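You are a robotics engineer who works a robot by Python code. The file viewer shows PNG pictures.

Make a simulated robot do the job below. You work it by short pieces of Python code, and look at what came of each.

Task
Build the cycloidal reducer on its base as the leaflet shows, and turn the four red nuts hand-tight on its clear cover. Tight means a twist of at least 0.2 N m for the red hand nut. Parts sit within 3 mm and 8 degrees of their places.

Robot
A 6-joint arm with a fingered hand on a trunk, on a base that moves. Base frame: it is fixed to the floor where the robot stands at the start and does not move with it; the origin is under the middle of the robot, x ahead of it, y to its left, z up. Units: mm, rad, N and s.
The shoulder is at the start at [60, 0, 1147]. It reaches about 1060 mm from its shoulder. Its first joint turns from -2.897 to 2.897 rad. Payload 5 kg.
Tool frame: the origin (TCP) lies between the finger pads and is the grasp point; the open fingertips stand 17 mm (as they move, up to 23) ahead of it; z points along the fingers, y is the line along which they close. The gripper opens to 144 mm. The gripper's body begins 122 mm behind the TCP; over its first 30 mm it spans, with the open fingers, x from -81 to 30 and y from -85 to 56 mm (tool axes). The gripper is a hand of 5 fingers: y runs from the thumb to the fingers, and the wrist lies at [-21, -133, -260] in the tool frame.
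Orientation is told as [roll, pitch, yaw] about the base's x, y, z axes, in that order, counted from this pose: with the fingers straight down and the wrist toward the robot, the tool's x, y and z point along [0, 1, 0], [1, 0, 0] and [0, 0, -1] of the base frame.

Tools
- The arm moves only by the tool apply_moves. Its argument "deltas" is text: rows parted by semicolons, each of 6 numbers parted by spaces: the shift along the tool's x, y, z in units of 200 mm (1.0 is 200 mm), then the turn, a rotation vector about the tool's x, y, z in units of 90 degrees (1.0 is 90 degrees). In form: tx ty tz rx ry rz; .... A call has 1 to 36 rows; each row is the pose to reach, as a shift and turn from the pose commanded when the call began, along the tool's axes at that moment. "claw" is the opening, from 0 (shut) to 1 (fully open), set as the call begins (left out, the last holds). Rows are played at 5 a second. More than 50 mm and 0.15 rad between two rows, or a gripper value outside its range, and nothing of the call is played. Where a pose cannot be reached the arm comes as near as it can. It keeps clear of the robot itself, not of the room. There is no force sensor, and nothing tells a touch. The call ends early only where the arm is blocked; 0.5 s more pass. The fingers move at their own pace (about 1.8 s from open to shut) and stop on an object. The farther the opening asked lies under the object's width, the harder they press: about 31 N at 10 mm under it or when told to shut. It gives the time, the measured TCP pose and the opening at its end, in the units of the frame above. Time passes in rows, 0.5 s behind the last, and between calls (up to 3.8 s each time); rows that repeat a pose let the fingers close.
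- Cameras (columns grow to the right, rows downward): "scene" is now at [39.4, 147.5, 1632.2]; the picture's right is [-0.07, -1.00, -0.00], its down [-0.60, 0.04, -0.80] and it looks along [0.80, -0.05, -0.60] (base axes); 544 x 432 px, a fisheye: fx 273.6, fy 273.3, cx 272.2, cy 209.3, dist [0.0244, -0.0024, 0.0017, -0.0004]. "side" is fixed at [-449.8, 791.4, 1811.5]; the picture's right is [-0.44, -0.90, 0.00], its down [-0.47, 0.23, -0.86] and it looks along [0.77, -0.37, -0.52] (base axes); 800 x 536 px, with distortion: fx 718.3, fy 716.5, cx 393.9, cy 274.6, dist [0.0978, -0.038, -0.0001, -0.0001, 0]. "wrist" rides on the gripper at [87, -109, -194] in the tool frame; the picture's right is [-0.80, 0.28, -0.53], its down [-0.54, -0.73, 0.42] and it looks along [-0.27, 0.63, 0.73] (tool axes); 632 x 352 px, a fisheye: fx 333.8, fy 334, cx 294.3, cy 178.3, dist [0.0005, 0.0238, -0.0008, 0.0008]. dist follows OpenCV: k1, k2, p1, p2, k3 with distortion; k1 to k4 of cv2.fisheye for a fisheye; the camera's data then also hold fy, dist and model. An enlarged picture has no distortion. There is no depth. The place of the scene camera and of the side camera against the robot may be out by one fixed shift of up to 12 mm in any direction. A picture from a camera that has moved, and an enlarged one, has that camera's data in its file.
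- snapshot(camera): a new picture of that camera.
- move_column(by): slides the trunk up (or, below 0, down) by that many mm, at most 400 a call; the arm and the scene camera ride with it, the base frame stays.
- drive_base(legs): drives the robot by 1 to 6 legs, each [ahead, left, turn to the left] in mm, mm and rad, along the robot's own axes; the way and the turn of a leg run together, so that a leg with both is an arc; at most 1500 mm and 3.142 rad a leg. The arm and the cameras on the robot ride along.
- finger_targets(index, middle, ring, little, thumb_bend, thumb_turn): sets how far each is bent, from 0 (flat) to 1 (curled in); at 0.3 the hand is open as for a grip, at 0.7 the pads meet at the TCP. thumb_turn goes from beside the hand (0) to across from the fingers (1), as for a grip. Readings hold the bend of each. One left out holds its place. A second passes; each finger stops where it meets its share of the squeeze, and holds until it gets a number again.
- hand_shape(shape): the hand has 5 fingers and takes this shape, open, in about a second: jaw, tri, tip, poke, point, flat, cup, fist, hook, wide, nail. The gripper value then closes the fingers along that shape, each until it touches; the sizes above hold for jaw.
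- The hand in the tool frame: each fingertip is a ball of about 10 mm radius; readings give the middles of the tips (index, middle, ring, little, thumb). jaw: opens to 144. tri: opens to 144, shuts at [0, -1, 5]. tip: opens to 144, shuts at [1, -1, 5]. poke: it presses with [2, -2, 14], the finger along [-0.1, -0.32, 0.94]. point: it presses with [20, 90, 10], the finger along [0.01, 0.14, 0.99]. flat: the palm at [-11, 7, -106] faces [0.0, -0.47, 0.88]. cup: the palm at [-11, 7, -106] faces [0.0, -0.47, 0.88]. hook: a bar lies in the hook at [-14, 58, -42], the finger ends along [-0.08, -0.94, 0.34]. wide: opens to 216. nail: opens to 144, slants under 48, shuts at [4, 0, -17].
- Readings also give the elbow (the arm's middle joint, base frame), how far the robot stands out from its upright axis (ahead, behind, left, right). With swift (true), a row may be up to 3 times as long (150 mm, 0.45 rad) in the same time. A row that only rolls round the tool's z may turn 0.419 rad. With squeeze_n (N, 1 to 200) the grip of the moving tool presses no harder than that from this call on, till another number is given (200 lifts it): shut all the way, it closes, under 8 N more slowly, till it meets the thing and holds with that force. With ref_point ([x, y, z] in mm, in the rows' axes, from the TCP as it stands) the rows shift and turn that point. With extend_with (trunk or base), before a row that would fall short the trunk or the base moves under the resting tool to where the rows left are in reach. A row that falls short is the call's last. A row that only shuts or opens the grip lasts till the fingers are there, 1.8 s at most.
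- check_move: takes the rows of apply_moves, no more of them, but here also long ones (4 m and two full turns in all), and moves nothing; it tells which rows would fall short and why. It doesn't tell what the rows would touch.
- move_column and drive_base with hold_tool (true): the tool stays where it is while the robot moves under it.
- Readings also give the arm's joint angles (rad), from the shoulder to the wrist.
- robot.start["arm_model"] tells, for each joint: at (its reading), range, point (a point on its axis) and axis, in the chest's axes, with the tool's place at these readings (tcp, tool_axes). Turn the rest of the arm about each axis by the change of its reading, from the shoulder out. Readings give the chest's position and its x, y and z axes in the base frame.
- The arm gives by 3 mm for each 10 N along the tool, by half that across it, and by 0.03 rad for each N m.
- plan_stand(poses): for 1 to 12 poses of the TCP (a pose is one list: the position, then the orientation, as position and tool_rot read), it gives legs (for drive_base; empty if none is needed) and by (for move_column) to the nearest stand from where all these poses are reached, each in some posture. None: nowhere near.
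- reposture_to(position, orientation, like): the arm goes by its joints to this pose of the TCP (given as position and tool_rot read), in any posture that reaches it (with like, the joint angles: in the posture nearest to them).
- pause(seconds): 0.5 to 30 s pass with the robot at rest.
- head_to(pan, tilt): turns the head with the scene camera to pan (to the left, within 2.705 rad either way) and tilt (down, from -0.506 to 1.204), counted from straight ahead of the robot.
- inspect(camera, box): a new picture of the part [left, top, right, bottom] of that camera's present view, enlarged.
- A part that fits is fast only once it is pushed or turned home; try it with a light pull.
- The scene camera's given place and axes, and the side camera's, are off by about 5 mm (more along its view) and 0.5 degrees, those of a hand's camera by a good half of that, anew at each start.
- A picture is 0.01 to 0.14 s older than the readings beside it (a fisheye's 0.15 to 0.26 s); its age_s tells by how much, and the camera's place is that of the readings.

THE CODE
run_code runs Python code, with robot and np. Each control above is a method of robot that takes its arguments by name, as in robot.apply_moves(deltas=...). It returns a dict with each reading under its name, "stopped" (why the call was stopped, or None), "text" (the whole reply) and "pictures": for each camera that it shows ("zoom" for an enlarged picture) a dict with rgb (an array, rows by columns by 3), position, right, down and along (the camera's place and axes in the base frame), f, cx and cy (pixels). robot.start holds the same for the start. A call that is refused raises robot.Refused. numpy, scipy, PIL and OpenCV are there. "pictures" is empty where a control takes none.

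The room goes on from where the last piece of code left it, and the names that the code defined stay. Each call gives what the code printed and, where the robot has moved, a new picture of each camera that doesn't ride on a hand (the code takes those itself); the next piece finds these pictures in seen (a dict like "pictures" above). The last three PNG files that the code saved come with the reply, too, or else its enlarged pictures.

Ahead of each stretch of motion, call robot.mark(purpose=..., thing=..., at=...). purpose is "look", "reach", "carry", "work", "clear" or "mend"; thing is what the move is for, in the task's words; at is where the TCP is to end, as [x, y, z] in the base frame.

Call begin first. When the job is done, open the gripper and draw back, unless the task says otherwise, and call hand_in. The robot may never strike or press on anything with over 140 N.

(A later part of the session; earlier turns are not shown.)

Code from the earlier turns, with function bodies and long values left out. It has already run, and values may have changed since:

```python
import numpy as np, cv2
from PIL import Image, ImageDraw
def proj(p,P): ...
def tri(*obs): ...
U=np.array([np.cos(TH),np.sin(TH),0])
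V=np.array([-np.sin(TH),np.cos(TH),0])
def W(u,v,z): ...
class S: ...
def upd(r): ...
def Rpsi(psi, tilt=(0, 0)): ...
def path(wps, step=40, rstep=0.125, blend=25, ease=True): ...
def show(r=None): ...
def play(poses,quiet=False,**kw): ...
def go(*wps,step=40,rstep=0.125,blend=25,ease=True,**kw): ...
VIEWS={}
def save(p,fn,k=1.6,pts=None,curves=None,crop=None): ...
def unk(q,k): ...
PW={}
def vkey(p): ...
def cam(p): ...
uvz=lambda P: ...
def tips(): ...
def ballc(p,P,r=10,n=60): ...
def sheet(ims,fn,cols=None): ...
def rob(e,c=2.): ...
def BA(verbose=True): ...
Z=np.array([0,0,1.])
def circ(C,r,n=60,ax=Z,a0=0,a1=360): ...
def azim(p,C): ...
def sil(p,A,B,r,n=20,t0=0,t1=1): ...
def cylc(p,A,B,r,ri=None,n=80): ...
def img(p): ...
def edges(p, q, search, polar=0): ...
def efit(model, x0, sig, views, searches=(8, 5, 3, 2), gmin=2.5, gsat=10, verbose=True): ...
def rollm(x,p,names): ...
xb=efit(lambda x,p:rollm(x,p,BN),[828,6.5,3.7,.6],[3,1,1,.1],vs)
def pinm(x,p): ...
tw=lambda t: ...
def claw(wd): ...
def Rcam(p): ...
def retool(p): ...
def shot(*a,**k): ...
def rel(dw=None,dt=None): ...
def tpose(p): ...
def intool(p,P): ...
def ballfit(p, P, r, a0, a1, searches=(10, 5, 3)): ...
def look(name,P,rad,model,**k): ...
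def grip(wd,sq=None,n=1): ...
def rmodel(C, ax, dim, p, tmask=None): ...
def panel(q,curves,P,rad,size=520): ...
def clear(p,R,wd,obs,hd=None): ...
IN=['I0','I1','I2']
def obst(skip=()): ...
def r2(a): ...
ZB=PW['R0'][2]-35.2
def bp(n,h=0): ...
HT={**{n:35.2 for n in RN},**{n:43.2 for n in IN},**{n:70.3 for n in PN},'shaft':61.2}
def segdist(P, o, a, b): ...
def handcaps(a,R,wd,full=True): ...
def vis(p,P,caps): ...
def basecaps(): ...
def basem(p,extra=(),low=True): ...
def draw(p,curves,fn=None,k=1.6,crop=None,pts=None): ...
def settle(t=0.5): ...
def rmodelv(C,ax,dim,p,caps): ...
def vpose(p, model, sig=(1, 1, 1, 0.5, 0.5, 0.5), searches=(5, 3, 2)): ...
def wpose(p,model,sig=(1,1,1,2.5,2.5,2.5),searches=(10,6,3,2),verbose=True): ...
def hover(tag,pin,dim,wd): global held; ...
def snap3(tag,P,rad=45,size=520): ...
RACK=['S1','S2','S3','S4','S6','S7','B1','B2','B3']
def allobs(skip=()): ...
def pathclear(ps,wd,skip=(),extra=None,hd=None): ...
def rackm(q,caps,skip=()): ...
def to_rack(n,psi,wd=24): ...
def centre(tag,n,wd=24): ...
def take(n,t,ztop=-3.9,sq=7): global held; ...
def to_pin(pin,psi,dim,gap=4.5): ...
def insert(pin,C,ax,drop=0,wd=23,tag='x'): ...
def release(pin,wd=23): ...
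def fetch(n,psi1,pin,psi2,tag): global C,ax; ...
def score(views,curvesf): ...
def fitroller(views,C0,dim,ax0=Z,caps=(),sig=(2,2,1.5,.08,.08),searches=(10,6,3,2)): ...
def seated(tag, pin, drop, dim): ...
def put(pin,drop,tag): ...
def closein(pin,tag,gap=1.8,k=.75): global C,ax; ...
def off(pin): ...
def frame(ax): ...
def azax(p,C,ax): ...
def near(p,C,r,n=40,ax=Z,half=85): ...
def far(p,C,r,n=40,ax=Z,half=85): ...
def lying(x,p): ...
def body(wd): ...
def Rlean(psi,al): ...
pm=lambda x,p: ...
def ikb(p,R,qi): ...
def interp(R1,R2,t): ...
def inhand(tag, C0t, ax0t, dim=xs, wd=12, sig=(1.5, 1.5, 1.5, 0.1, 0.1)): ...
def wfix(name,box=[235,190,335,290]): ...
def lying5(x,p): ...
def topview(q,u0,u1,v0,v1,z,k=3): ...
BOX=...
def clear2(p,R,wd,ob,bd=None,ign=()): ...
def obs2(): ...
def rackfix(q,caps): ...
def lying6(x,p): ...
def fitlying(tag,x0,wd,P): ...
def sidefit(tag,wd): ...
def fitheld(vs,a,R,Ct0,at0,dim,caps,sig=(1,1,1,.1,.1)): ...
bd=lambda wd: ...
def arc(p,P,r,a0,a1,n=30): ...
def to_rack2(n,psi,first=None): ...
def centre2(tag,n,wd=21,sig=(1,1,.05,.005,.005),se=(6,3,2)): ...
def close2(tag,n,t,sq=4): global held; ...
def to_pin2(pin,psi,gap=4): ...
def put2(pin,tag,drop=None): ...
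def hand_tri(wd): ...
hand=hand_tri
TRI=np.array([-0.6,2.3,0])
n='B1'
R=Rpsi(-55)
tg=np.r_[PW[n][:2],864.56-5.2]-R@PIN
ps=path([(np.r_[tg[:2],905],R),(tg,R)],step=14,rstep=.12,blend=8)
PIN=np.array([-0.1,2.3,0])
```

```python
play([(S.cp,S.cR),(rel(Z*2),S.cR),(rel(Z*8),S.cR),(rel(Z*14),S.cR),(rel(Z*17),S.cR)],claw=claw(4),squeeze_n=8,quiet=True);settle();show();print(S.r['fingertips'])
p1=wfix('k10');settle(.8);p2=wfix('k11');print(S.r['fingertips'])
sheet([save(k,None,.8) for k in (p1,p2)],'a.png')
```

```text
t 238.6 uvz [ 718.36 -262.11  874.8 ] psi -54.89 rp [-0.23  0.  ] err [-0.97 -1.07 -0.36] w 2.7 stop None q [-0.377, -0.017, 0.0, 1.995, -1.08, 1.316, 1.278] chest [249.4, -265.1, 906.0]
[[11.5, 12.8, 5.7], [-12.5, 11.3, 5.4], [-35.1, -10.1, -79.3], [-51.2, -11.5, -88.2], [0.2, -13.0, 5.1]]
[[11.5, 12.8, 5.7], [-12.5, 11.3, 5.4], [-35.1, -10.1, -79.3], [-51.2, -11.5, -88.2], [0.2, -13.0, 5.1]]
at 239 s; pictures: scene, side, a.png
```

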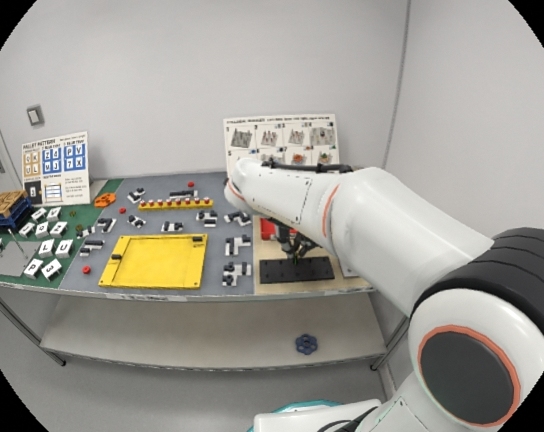

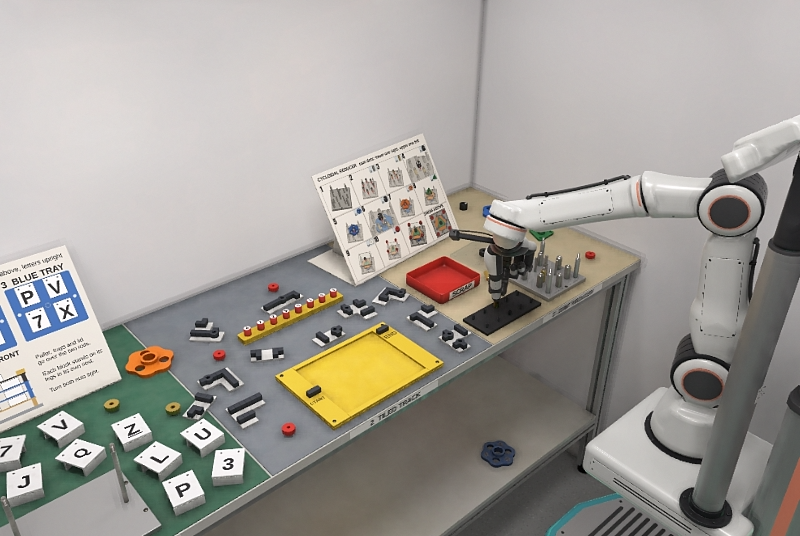

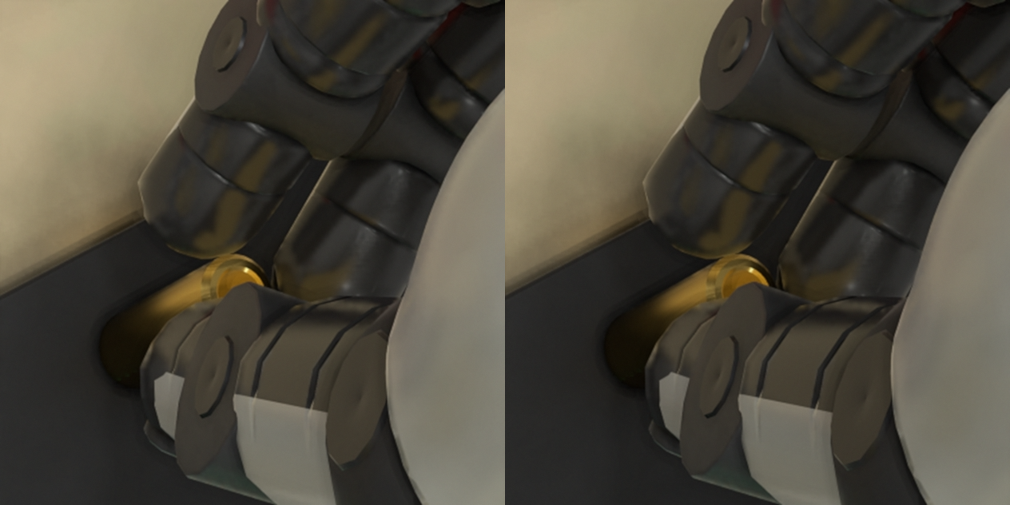

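```python
play([(S.cp,S.cR),(rel(-Z*3),S.cR),(rel(-Z*10),S.cR),(rel(-Z*15.5),S.cR),(rel(-Z*17),S.cR)],claw=claw(14),quiet=True);settle()
t=centre2('57','B1',14)
PIN=np.array([-0.2,3.0,0]);play([(rel(dt=(t-PIN)*[.8,.8,0]),S.cR)]*2,claw=0,squeeze_n=4,quiet=True);settle(.6);show();print(S.r['fingertips'])
p0=wfix('k12');go((rel(Z*17),S.cR),step=6,quiet=True);settle();print(S.r['fingertips']);p1=wfix('k13')
sheet([save(k,None,.8) for k in (p0,p1)],'a.png')
```

```text
w57 med 0.76 inl 125/262
true [ 719.54 -261.59  858.73] true-cmd [-0.04 -0.25  0.57 -6.67  0.94  0.12] read-cmd [-1.19 -0.68 -1.06] camread-cmd [ 1.25 -0.48  1.35]
wz57 med 0.86 inl 79/174
moved [ 0.08 -0.28  0.  ] in tool [-0.96  2.41 -5.79] at pinch [-0.91  2.36  3.71]
t 243.6 uvz [ 718.38 -262.02  857.  ] psi -55.01 rp [-0.23  0.  ] err [-0.22 -0.8  -1.16] w 3.5 stop None q [-0.375, -0.002, 0.0, 2.019, -1.082, 1.278, 1.319] chest [249.4, -265.1, 906.0]
[[11.9, 9.9, 5.5], [-12.0, 10.4, 5.8], [-34.8, -8.7, -86.1], [-51.1, -10.3, -93.9], [-0.1, -12.0, 3.7]]
[[11.9, 9.9, 5.5], [-12.0, 10.4, 5.8], [-34.8, -8.7, -86.1], [-51.1, -10.3, -93.9], [-0.1, -12.0, 3.7]]
at 245 s; pictures: scene, side, a.png
```

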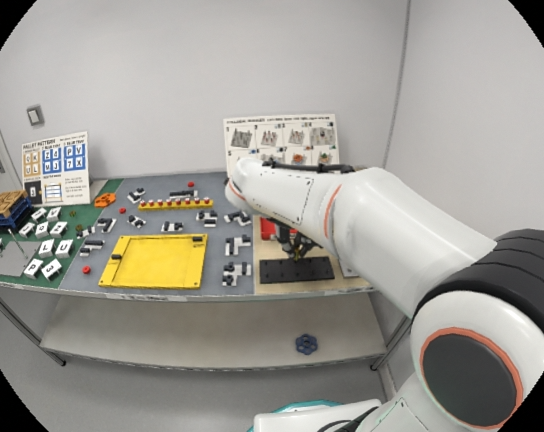

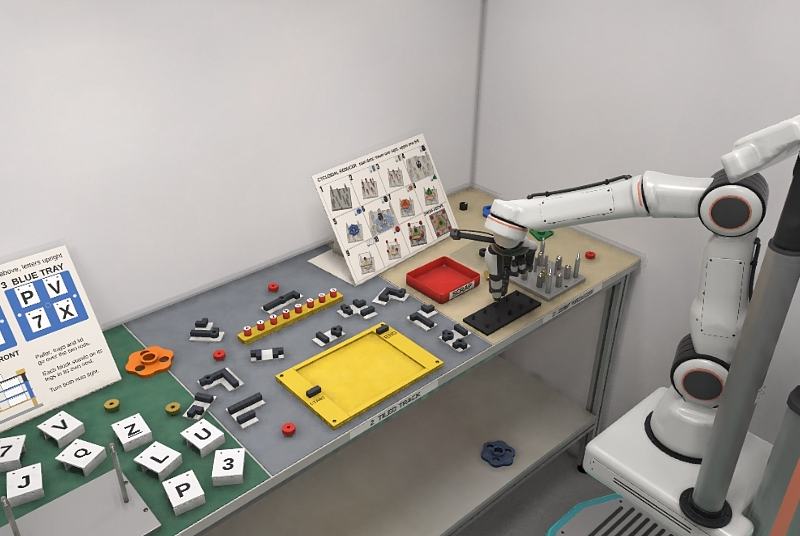

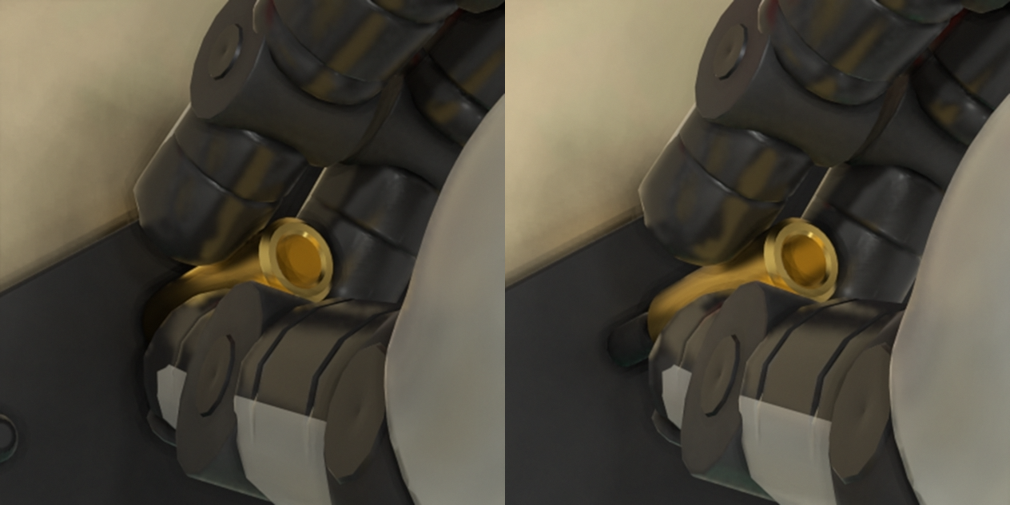

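```python
held=(np.array([-0.2,3.4,-5.8]),np.array([0,0.015,-1.]));RACK.remove('B1')
def to_pin3(pin,psi,gap=4.5):
    R=Rpsi(psi);bot=held[0]-36*held[1];tg=bp(pin,HT[pin]+gap)-R@bot
    robot.mark(purpose='carry',thing='brass bush',at=(bp(pin,12)-R@bot).tolist())
    ps=path([(np.r_[S.cp[:2],940],S.cR),(np.r_[tg[:2],940],R),(tg,R)],step=17,blend=13)
    c=pathclear(ps,2,skip=[pin],extra=[(held[0],bot-[0,0,5],6.5)]);print('clear',c);assert c[0]>1
    play(ps,quiet=True);settle();show()
to_pin3('I2',-60);C,ax=hover('58','I2',xb,2)
```

```text
clear (np.float64(13.6), 'shaft', 3, array([ 716., -485.,  911.]))
t 250.4 uvz [ 714.97 -486.    910.9 ] psi -60.11 rp [-0.11  0.  ] err [-0.53 -1.34  0.07] w 0.2 stop None q [0.15, -0.103, 0.0, 1.991, -0.925, 1.082, 0.915] chest [249.4, -265.6, 906.0]
w58 med 0.55 inl 155/390
true [ 716.11 -484.95  912.22] true-cmd [ 0.28 -0.11  1.39 -2.96  0.43 -0.73] read-cmd [-0.86 -1.16  0.07] camread-cmd [ 0.39 -0.72  1.82]
shifts [array([-0.14, -0.27]), array([-0.34, -0.29])]
wz58 med 0.86 inl 71/174; si58 med 0.86 inl 26/174; sc58 med 0.41 inl 90/174
tool top [-0.23  2.62 -6.08] bottom [-0.98  2.22 29.91] tilt deg [1.42 0.19] bottom-pin [-0.75 -0.02  6.19]
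at 250 s; pictures: scene, side, a.png
```

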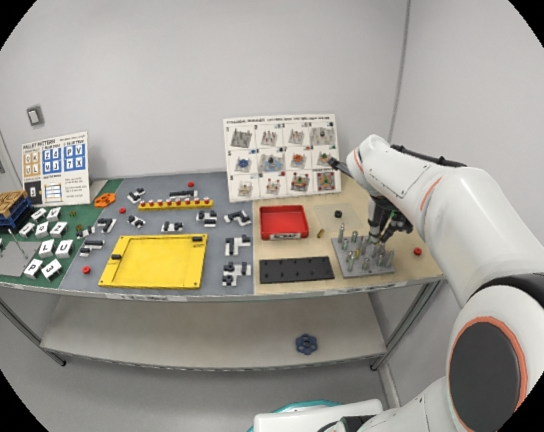

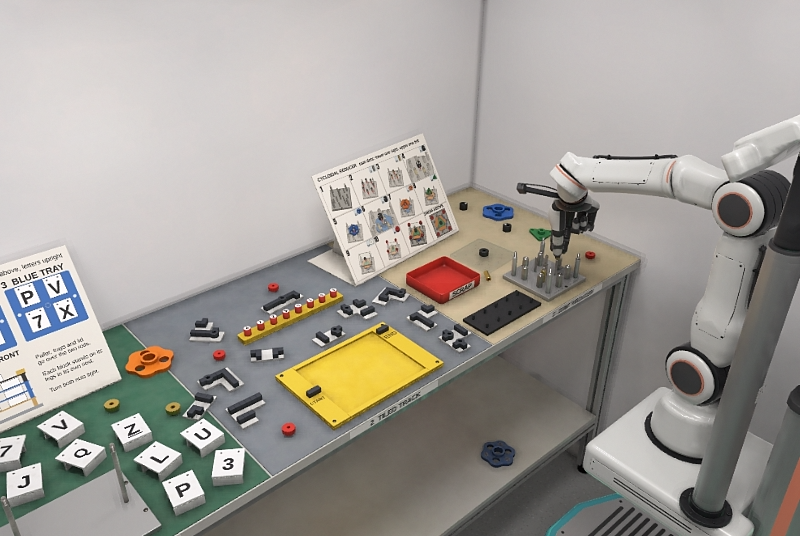

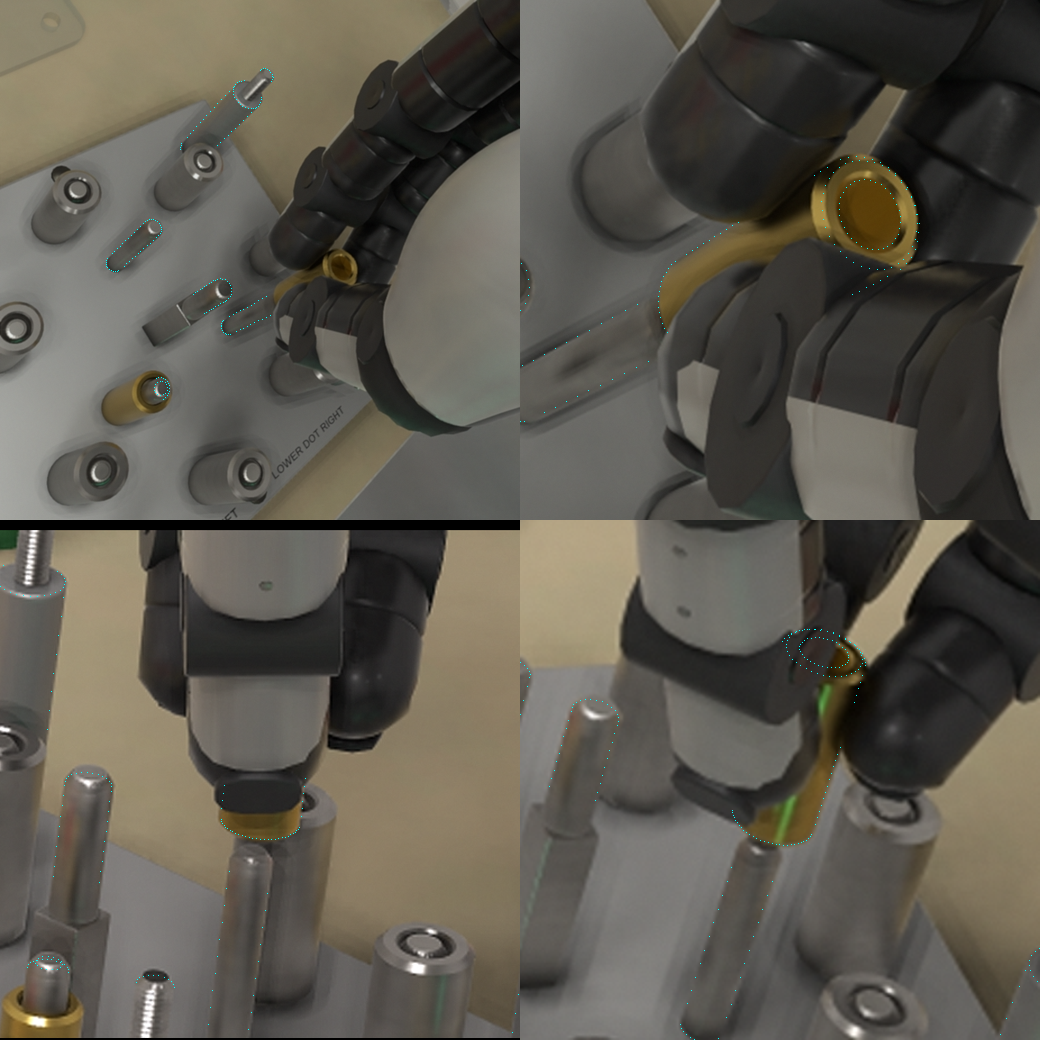

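```python
def put3(pin,tag):
    a,R=tpose(VIEWS['w'+tag])
    for dr in range(2,26):
        c=clear(a+bp(pin,37+dr)-C,S.cR,12,allobs([pin,pin+'b']))
        if c[0]>=2.5: break
    print('release height',dr,c);insert(pin,C,ax,dr,12)
    assert abs((S.p-S.cp)[2])<3,'check'
    Image.fromarray(wfix('k'+tag)['rgb']).resize((330,330)).save('c.png')
    release(pin,12)
    vs=[cam(shot(c[:2]+tag+'r',c,bp(pin,25),40*(1.5 if c=='side' else 1))) for c in ('wrist','side','scene')]
    sheet([panel(q,[circ(bp(pin,36),5.7)],bp(pin,25),38,330) for q in vs],'b.png')
d=bp('I2',43.2+1.8)-(C-36*ax);d[:2]*=.85;go((rel(d),S.cR),step=4,quiet=True);settle();C,ax=hover('59','I2',xb,2)
assert np.linalg.norm(off('I2')[:2])<1.1
put3('I2','59')
g=W(836,-358,827)
vb2=[cam(shot(c[:2]+'60',c,g,55*(1.5 if c=='side' else 1))) for c in ('side','scene')]
def lyingb(x,p):
    ax=V*np.cos(x[3])+U*np.sin(x[3]);M=W(x[0],x[1],x[2]);return rmodel(M+18*ax,ax,xb,p)
E1,_=tri((vb2[0],proj(vb2[0],g)),(vb2[1],proj(vb2[1],g)))
sheet([panel(q,[],g,52,520) for q in vb2]+[topview(vb2[1],780,890,-415,-300,827,4.5)],'a.png')
```

```text
w59 med 0.57 inl 155/390
true [ 716.47 -485.7   907.15] true-cmd [ 0.01 -0.87  0.7  -1.81  0.97 -2.77] read-cmd [-1.95 -0.95  1.65] camread-cmd [ 0.14  0.4  -0.05]
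shifts [array([-0.13, -0.26]), array([-0.36, -0.29])]
wz59 med 0.65 inl 73/174; si59 med 0.55 inl 32/174; sc59 med 0.50 inl 86/174
tool top [-0.42  2.46 -6.34] bottom [-0.78  2.69 29.65] tilt deg [0.4  0.68] bottom-pin [ 0.   -1.04  1.37]
release height 13 (np.float64(2.9), 'R5', 5)
clear (np.float64(2.8), 'R5', 5)
t 253.7 uvz [ 715.2  -485.13  876.7 ] psi -60.11 rp [-0.06  0.11] err [-0.73 -1.16  0.82] w 0.6 stop None q [0.148, -0.077, 0.0, 2.051, -0.944, 1.0, 1.011] chest [249.5, -265.6, 906.0]
t 255.2 uvz [ 715.2  -485.13  877.1 ] psi -59.99 rp [-0.17  0.06] err [-0.73 -1.16  1.22] w 10.2 stop None q [0.148, -0.077, 0.0, 2.051, -0.944, 1.0, 1.011] chest [249.5, -265.6, 906.0]
[13.4, 16.4, 5.5] [-0.3, -18.0, 5.4]
at 255 s; pictures: scene, side, c.png, b.png, a.png
```

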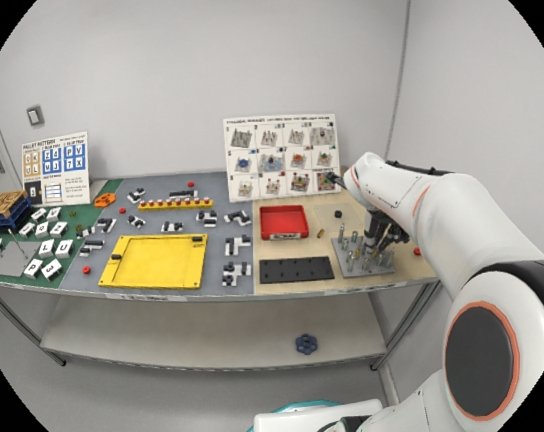

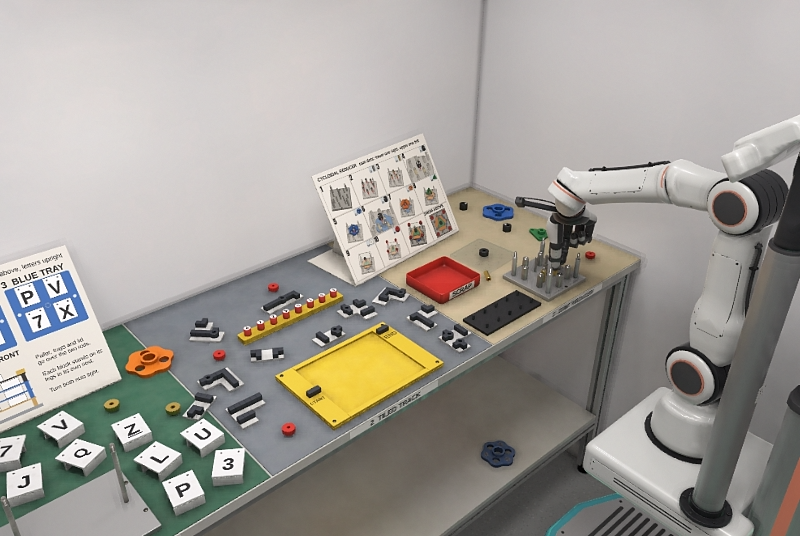

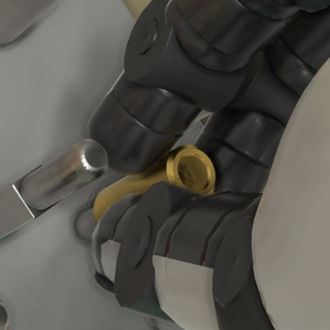

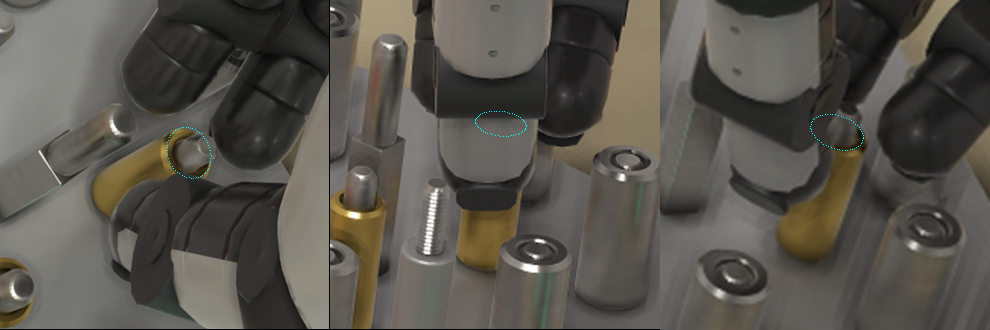

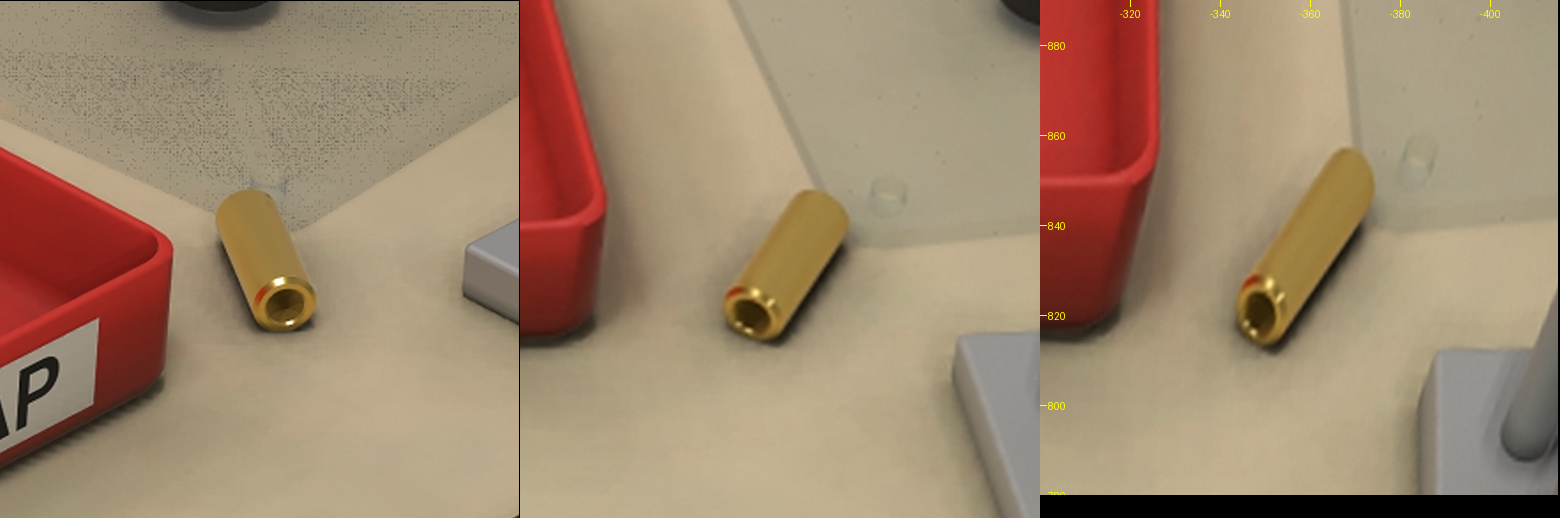

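```python
show()
```

```text
t 255.2 uvz [ 715.2  -485.13  877.1 ] psi -59.99 rp [-0.17  0.06] err [-0.73 -1.16  1.22] w 10.2 stop None q [0.148, -0.077, 0.0, 2.051, -0.944, 1.0, 1.011] chest [249.5, -265.6, 906.0]
at 255 s; pictures: none, as the robot has not moved
```

```python
a=robot.snapshot(camera='scene')['pictures']['scene'];b=robot.snapshot(camera='side')['pictures']['side']
Image.fromarray(a['rgb']).resize((1088,864)).save('a.png');Image.fromarray(b['rgb']).resize((1200,804)).save('b.png')
print(S.r['text'])
```

```text
time_s: 255.2
position: [817.6, -280.0, 877.1]
tool_rot: [-0.003, 0.001, -0.781]
width: 10.2
shape: tri
bend: [0.66, 0.67, 0.96, 0.97, 0.67, 1.0]
fingertips: [[13.4, 16.4, 5.5], [-13.2, 16.0, 5.6], [-34.7, -9.1, -81.0], [-50.9, -10.2, -89.9], [-0.3, -18.0, 5.4]]
joint angles: [0.148, -0.077, 0.0, 2.051, -0.944, 1.0, 1.011]
elbow: [319.4, -251.4, 1261.3]
joints allow a turn about the tool's z of: [3.142, -0.524]
trunk travel left (down, up): [-316.0, 274.0]
robot x, y, heading: [246.0, -266.5, 0.271]
stands out: [601.0, 319.0, 319.0, 319.0]
chest position: [249.5, -265.6, 906.0]
chest axes: [[0.964, 0.2658, -0.0006], [-0.2658, 0.964, -0.0002], [0.0005, 0.0003, 1.0]]
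head pan, tilt: [-0.066, 0.649]
at 255 s; pictures: a.png, b.png
```

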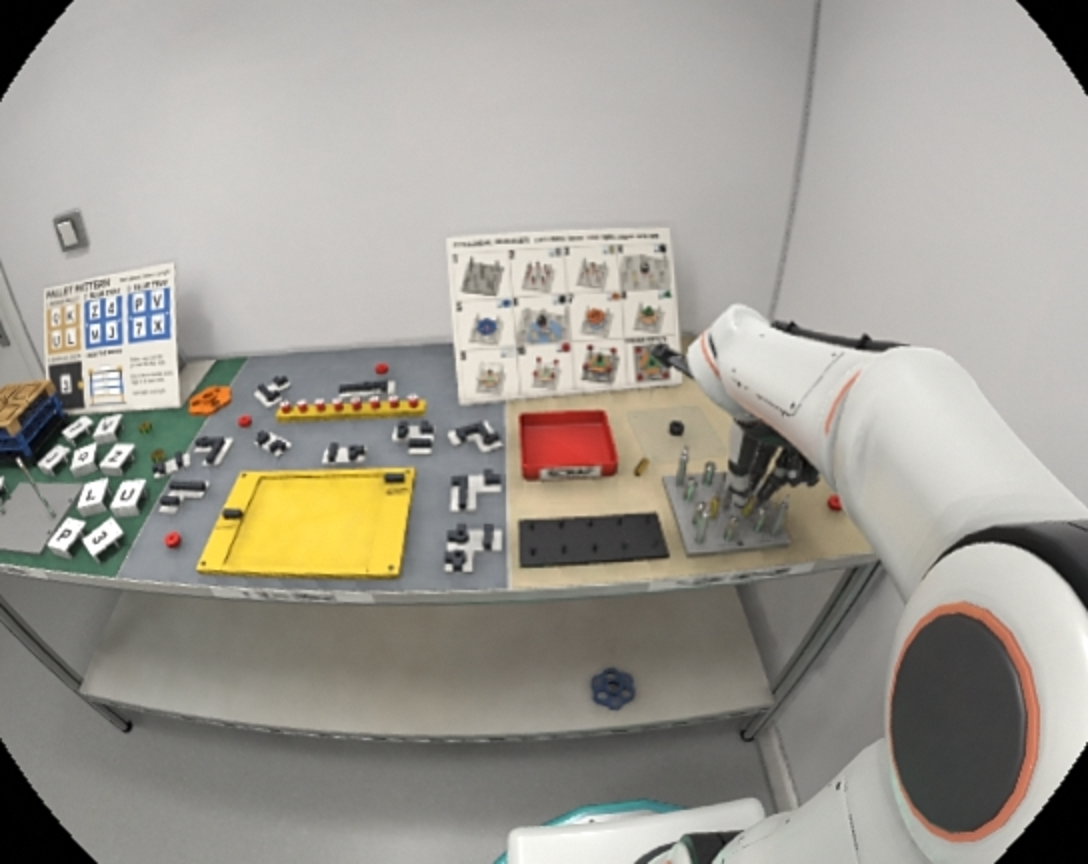

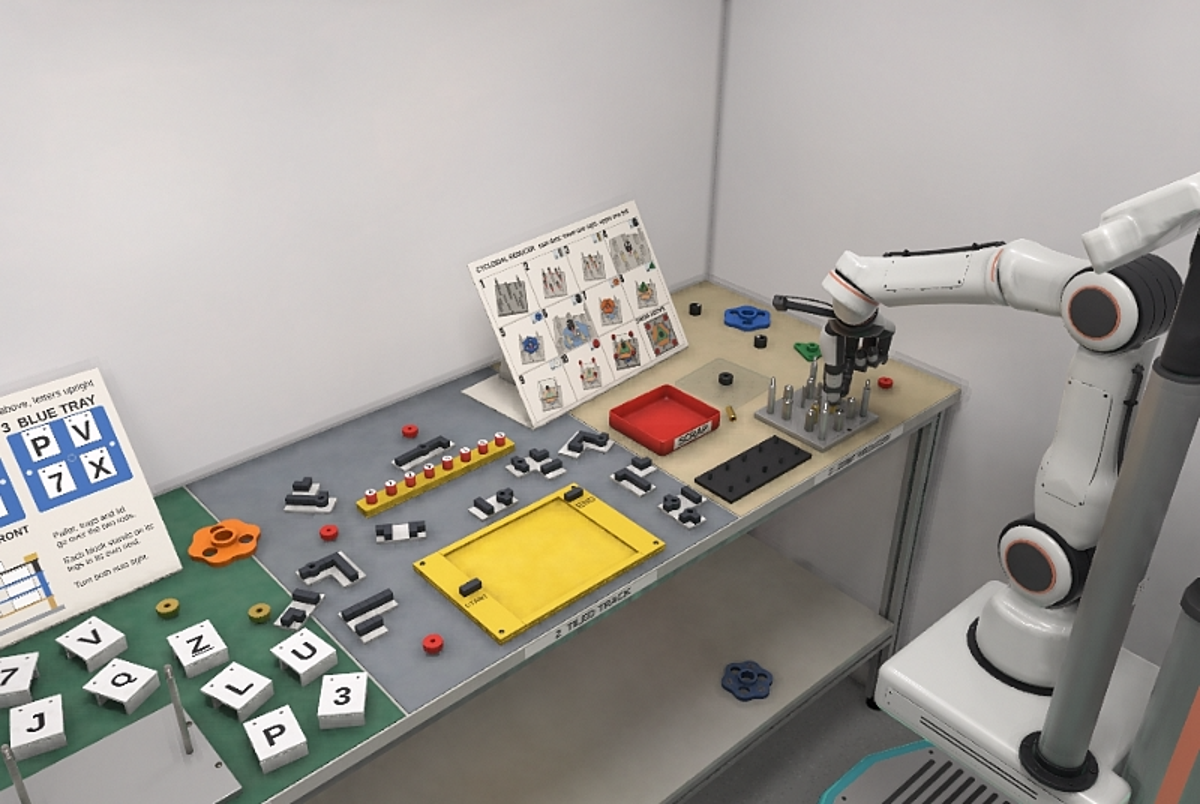

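```python
print(BOX); print({k:uvz(v).round(1) for k,v in PW.items()})
```

```text
{'tray': (823.3, 962, -321, -172, 850.5), 'rack': (659, 738, -361.5, -166.5, 828.6), 'baseplate': (656.5, 807.5, -537, -386, 833), 'blk1': (686, 722, -132, -120, 838.5), 'blk2': (652, 722, -99, -72, 838.5), 'plate1': (684, 722, -144, -72, 826.5), 'blk3': (760, 830, -95, -72, 838.5), 'plate2': (795, 830, -143, -72, 838.5)}
{'R0': array([ 786.6, -448.8,  868.1]), 'R1': array([ 756.1, -411. ,  868.2]), 'R2': array([ 707.6, -411.2,  868.2]), 'R3': array([ 677.2, -449.2,  868.1]), 'R6': array([ 775.9, -496.1,  868.1]), 'I0': array([ 761.8, -461.1,  876.1]), 'I1': array([ 716.8, -435.5,  876.2]), 'I2': array([ 717.3, -487.2,  876.1]), 'shaft': array([ 732.2, -461.3,  893.9]), 'BL': array([ 787.4, -405.2,  902.7]), 'FL': array([ 675.8, -405.6,  902.7]), 'scr': array([ 662.1, -461.9,  833.1]), 'S1': array([ 676.1, -184.3,  864.5]), 'S2': array([ 676.3, -224.2,  864.5]), 'S3': array([ 676.1, -264. ,  864.6]), 'S4': array([ 676.3, -303.9,  864.6]), 'S5': array([ 676.6, -343.9,  864.6]), 'S6': array([ 719.9, -184.1,  864.5]), 'S7': array([ 720.1, -224. ,  864.5]), 'B1': array([ 720.1, -263.8,  864.5]), 'B2': array([ 720.2, -303.8,  864.6]), 'B3': array([ 720.3, -343.6,  864.6]), 'rackFL': array([ 658.8, -166.8,  827.6]), 'rackFR': array([ 659.3, -361.3,  828.9]), 'rackBR': array([ 737. , -360.9,  829.4]), 'R4': array([ 688.3, -496.4,  868.1]), 'FR': array([ 676.2, -517.7,  902.8]), 'g3': array([ 877.3, -627.5,  826.8]), 'greenhub': array([ 894.2, -651.1,  837.4]), 'R5': array([ 732. , -517. ,  868.1]), 'BR': array([ 788.3, -517.3,  902.7]), 'cam1dot': array([1161.5, -614.3,  838.8]), 'cam2dot': array([ 986.3, -599.8,  838.8]), 'bluehub': array([1066.3, -658.5,  842.1]), 'g1': array([ 924.8, -649.1,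  826.8]), 'g2': array([ 882.6, -679.4,  826.8]), 'knob': array([ 919.2, -435.7,  839.4]), 'mat': array([ 627.9, -155.5,  820. ]), 'rackBL': array([ 737.1, -166.4,  827.7]), 'N1': array([1151. ,   96.5,  834.5]), 'N2': array([992. , 338.8, 834.5]), 'N3': array([696.9, 355.5, 834.5]), 'orhub': array([1075.4,  459.4,  839.7]), 'ys1': array([837.6, 278.8, 832.9]), 'ys2': array([653.4, 278.4, 832.9]), 'gold': array([897.1, 493.4, 833.9]), 'tip1': array([ 771.9, -417.6,  996.6]), 'tip2': array([ 695.7, -333.9,  883.1])}
at 255 s; pictures: none, as the robot has not moved
```

```python
P=W(834,-358,827)
vs=[cam(shot('sib3','side',P,60)),cam(shot('scb3','scene',P,50))]
x=efit(lyingb,[834,-358,826.8,np.radians(123)],[2,2,.15,.1],vs,(12,8,5,3,2));print(x[:3],np.degrees(x[3]))
XB=x
sheet([panel(q,lyingb(x,q),P,45,520) for q in vs]+[panel(q,[],P,45,520) for q in vs],'a.png',2)
q=cam(shot('scb4','scene',W(860,-400,825),170));q2=cam(shot('sib4','side',W(860,-400,825),190))
sheet([topview(q,760,1010,-540,-290,824,3),topview(q2,760,1010,-540,-290,824,3)],'b.png')
```

```text
sib3 med 0.65 inl 80/174; scb3 med 0.47 inl 88/174
[ 836.11 -359.39  826.48] 124.40829027314113
at 255 s; pictures: a.png, b.png
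```

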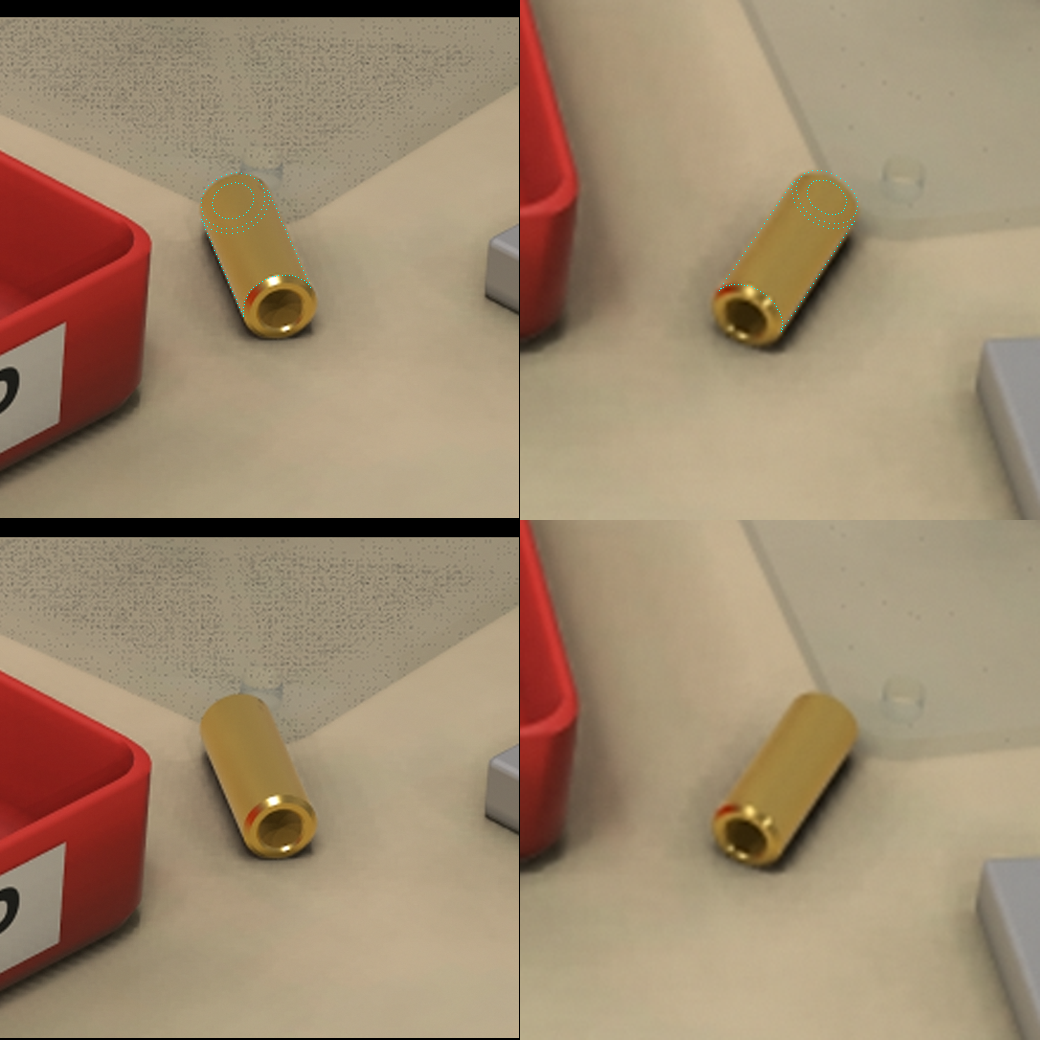

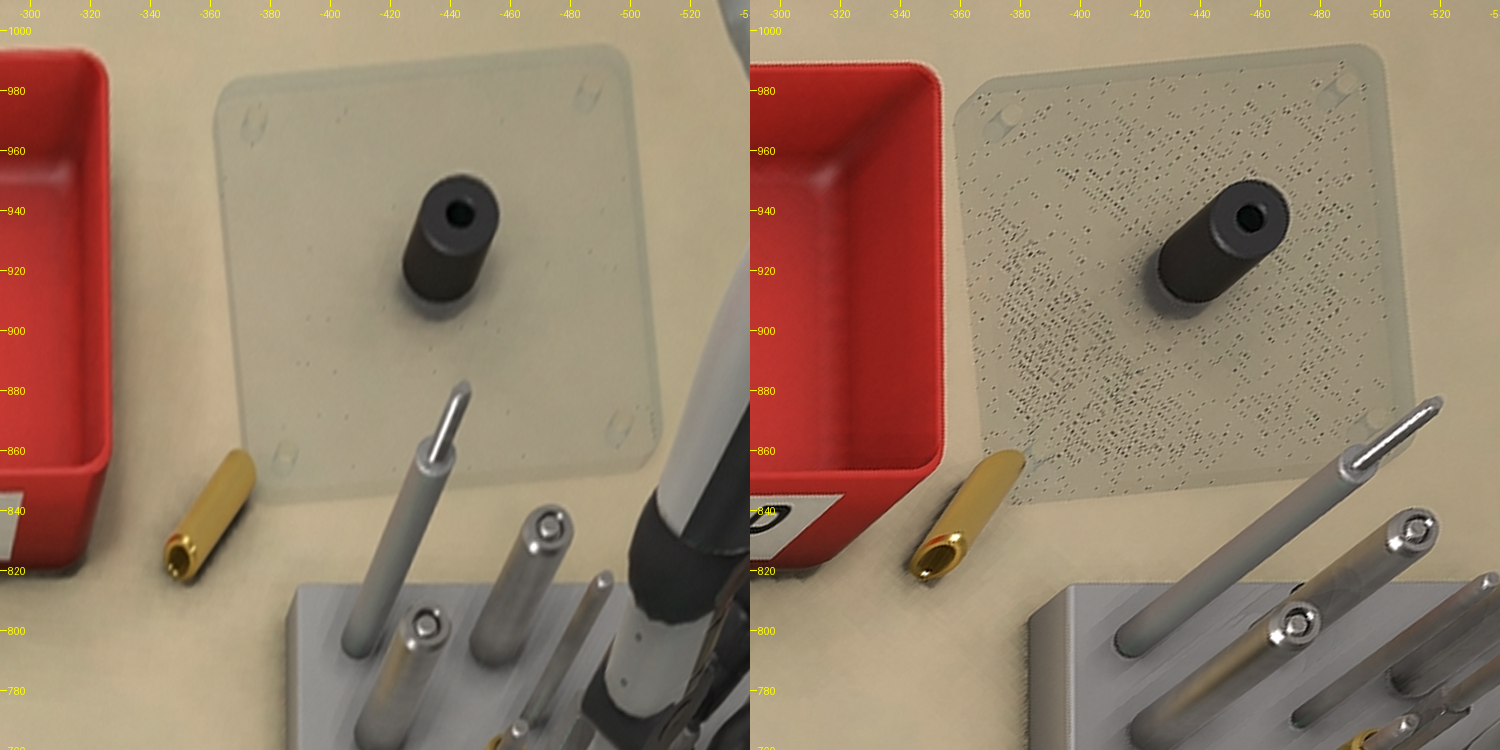

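```python
robot.mark(purpose='clear',thing='brass bush',at=np.r_[S.cp[:2],938].tolist())
go((np.r_[S.cp[:2],938],S.cR),step=22)
r=upd(robot.hand_shape(shape='nail'));print(r['fingertips'],r['bend'],r['width'])
MB=W(*XB[:3]);PSB=90-np.degrees(XB[3])
robot.mark(purpose='mend',thing='fallen brass bush',at=(MB+Z*2).tolist())
go((np.r_[MB[:2],938],Rpsi(PSB)),step=22,claw=claw(46));r=settle();show();print(r['fingertips'],r['bend'],r['width'])
P=S.p+S.R@np.array([0,0,-40.])
vs=[cam(shot('sin1','side',P,110)),cam(shot('scn1','scene',P,100)),cam(shot('wn1','wrist',S.p+S.R@np.array([0,0,-15.]),70))]
def tipsm(q): return [circ(S.p+S.R@np.array(t,float),10,40,(S.p-q['position'])/np.linalg.norm(S.p-q['position'])) for t in S.r['fingertips']]
sheet([panel(q,tipsm(q),P if q is not vs[2] else S.p+S.R@np.array([0,0,-15.]),r_,640) for q,r_ in zip(vs,(90,90,66))],'a.png')
```

```text
t 256.7 uvz [ 713.76 -485.88  938.2 ] psi -60.11 rp [-0.06  0.  ] err [-1.93 -2.26  0.2 ] w 10.2 stop None q [0.148, -0.122, 0.0, 1.943, -0.92, 1.147, 0.848] chest [249.4, -265.6, 906.0]
[[0.8, 79.8, 4.3], [-13.0, -7.2, -64.2], [-35.4, -10.5, -79.5], [-52.0, -11.4, -88.5], [-0.1, -82.2, 2.3]] [0.31, 0.92, 0.95, 0.96, 0.33, 0.97] 129.9
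t 260.5 uvz [ 834.84 -360.3   938.  ] psi -34.67 rp [-0.11  0.  ] err [-0.99 -1.21  0.  ] w 44.0 stop None q [-0.038, 0.103, 0.0, 1.7, -0.768, 1.007, 0.614] chest [249.7, -265.3, 906.0]
t 261.0 uvz [ 834.81 -360.39  938.  ] psi -34.73 rp [-0.17  0.06] err [-0.99 -1.31  0.  ] w 44.0 stop None q [-0.038, 0.103, 0.0, 1.7, -0.768, 1.007, 0.616] chest [249.7, -265.3, 906.0]
[[2.0, 32.5, -16.3], [-13.0, -5.5, -67.0], [-34.8, -9.5, -77.5], [-51.0, -11.0, -88.0], [2.1, -34.0, -16.6]] [0.68, 0.93, 0.95, 0.96, 0.48, 1.0] 44.0
at 261 s; pictures: scene, side, a.png
```

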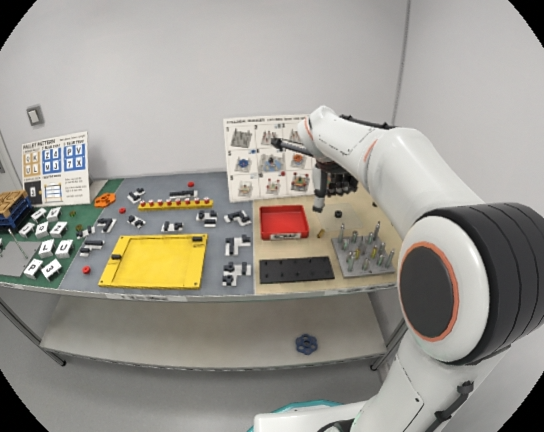

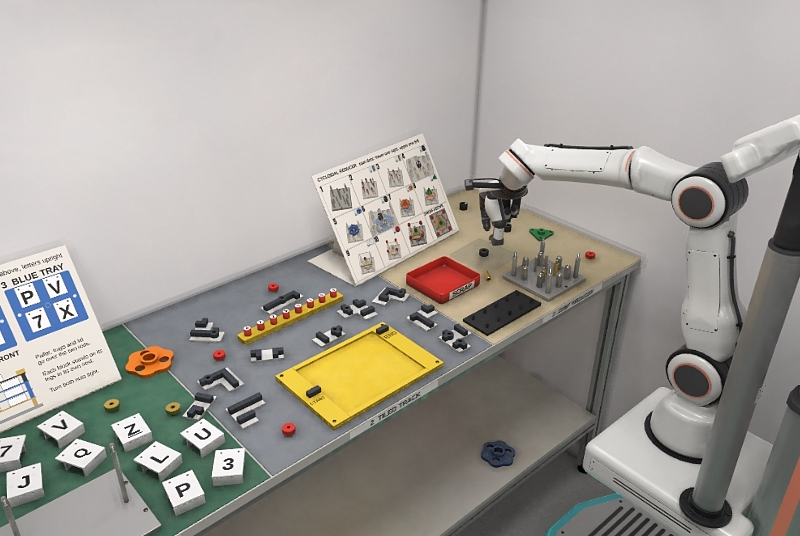

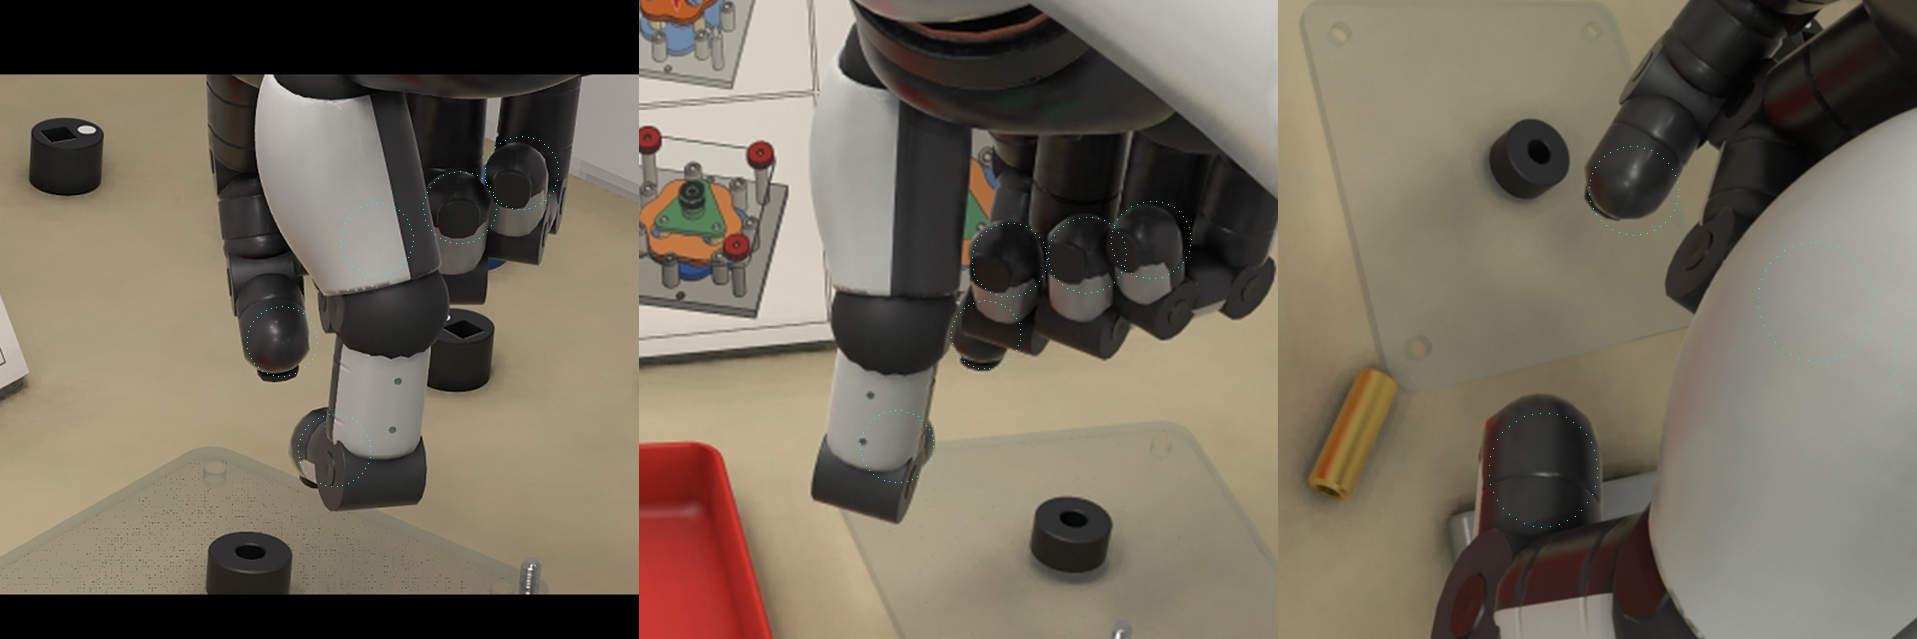

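```python
P=S.p+S.R@np.array([0,-10,-20.])
VN=[cam(shot('sin2','side',P,62)),cam(shot('scn2','scene',P,62)),cam(shot('wn2','wrist',S.p+S.R@np.array([0,-5,-22.]),72))]
for q,fn in zip(VN,'abc'):
    print(q['rgb'].shape);draw(q,tipsm(q),fn+'.png',1.8)
```

```text
(538, 800, 3)
(544, 544, 3)
(632, 632, 3)
at 261 s; pictures: a.png, b.png, c.png
```

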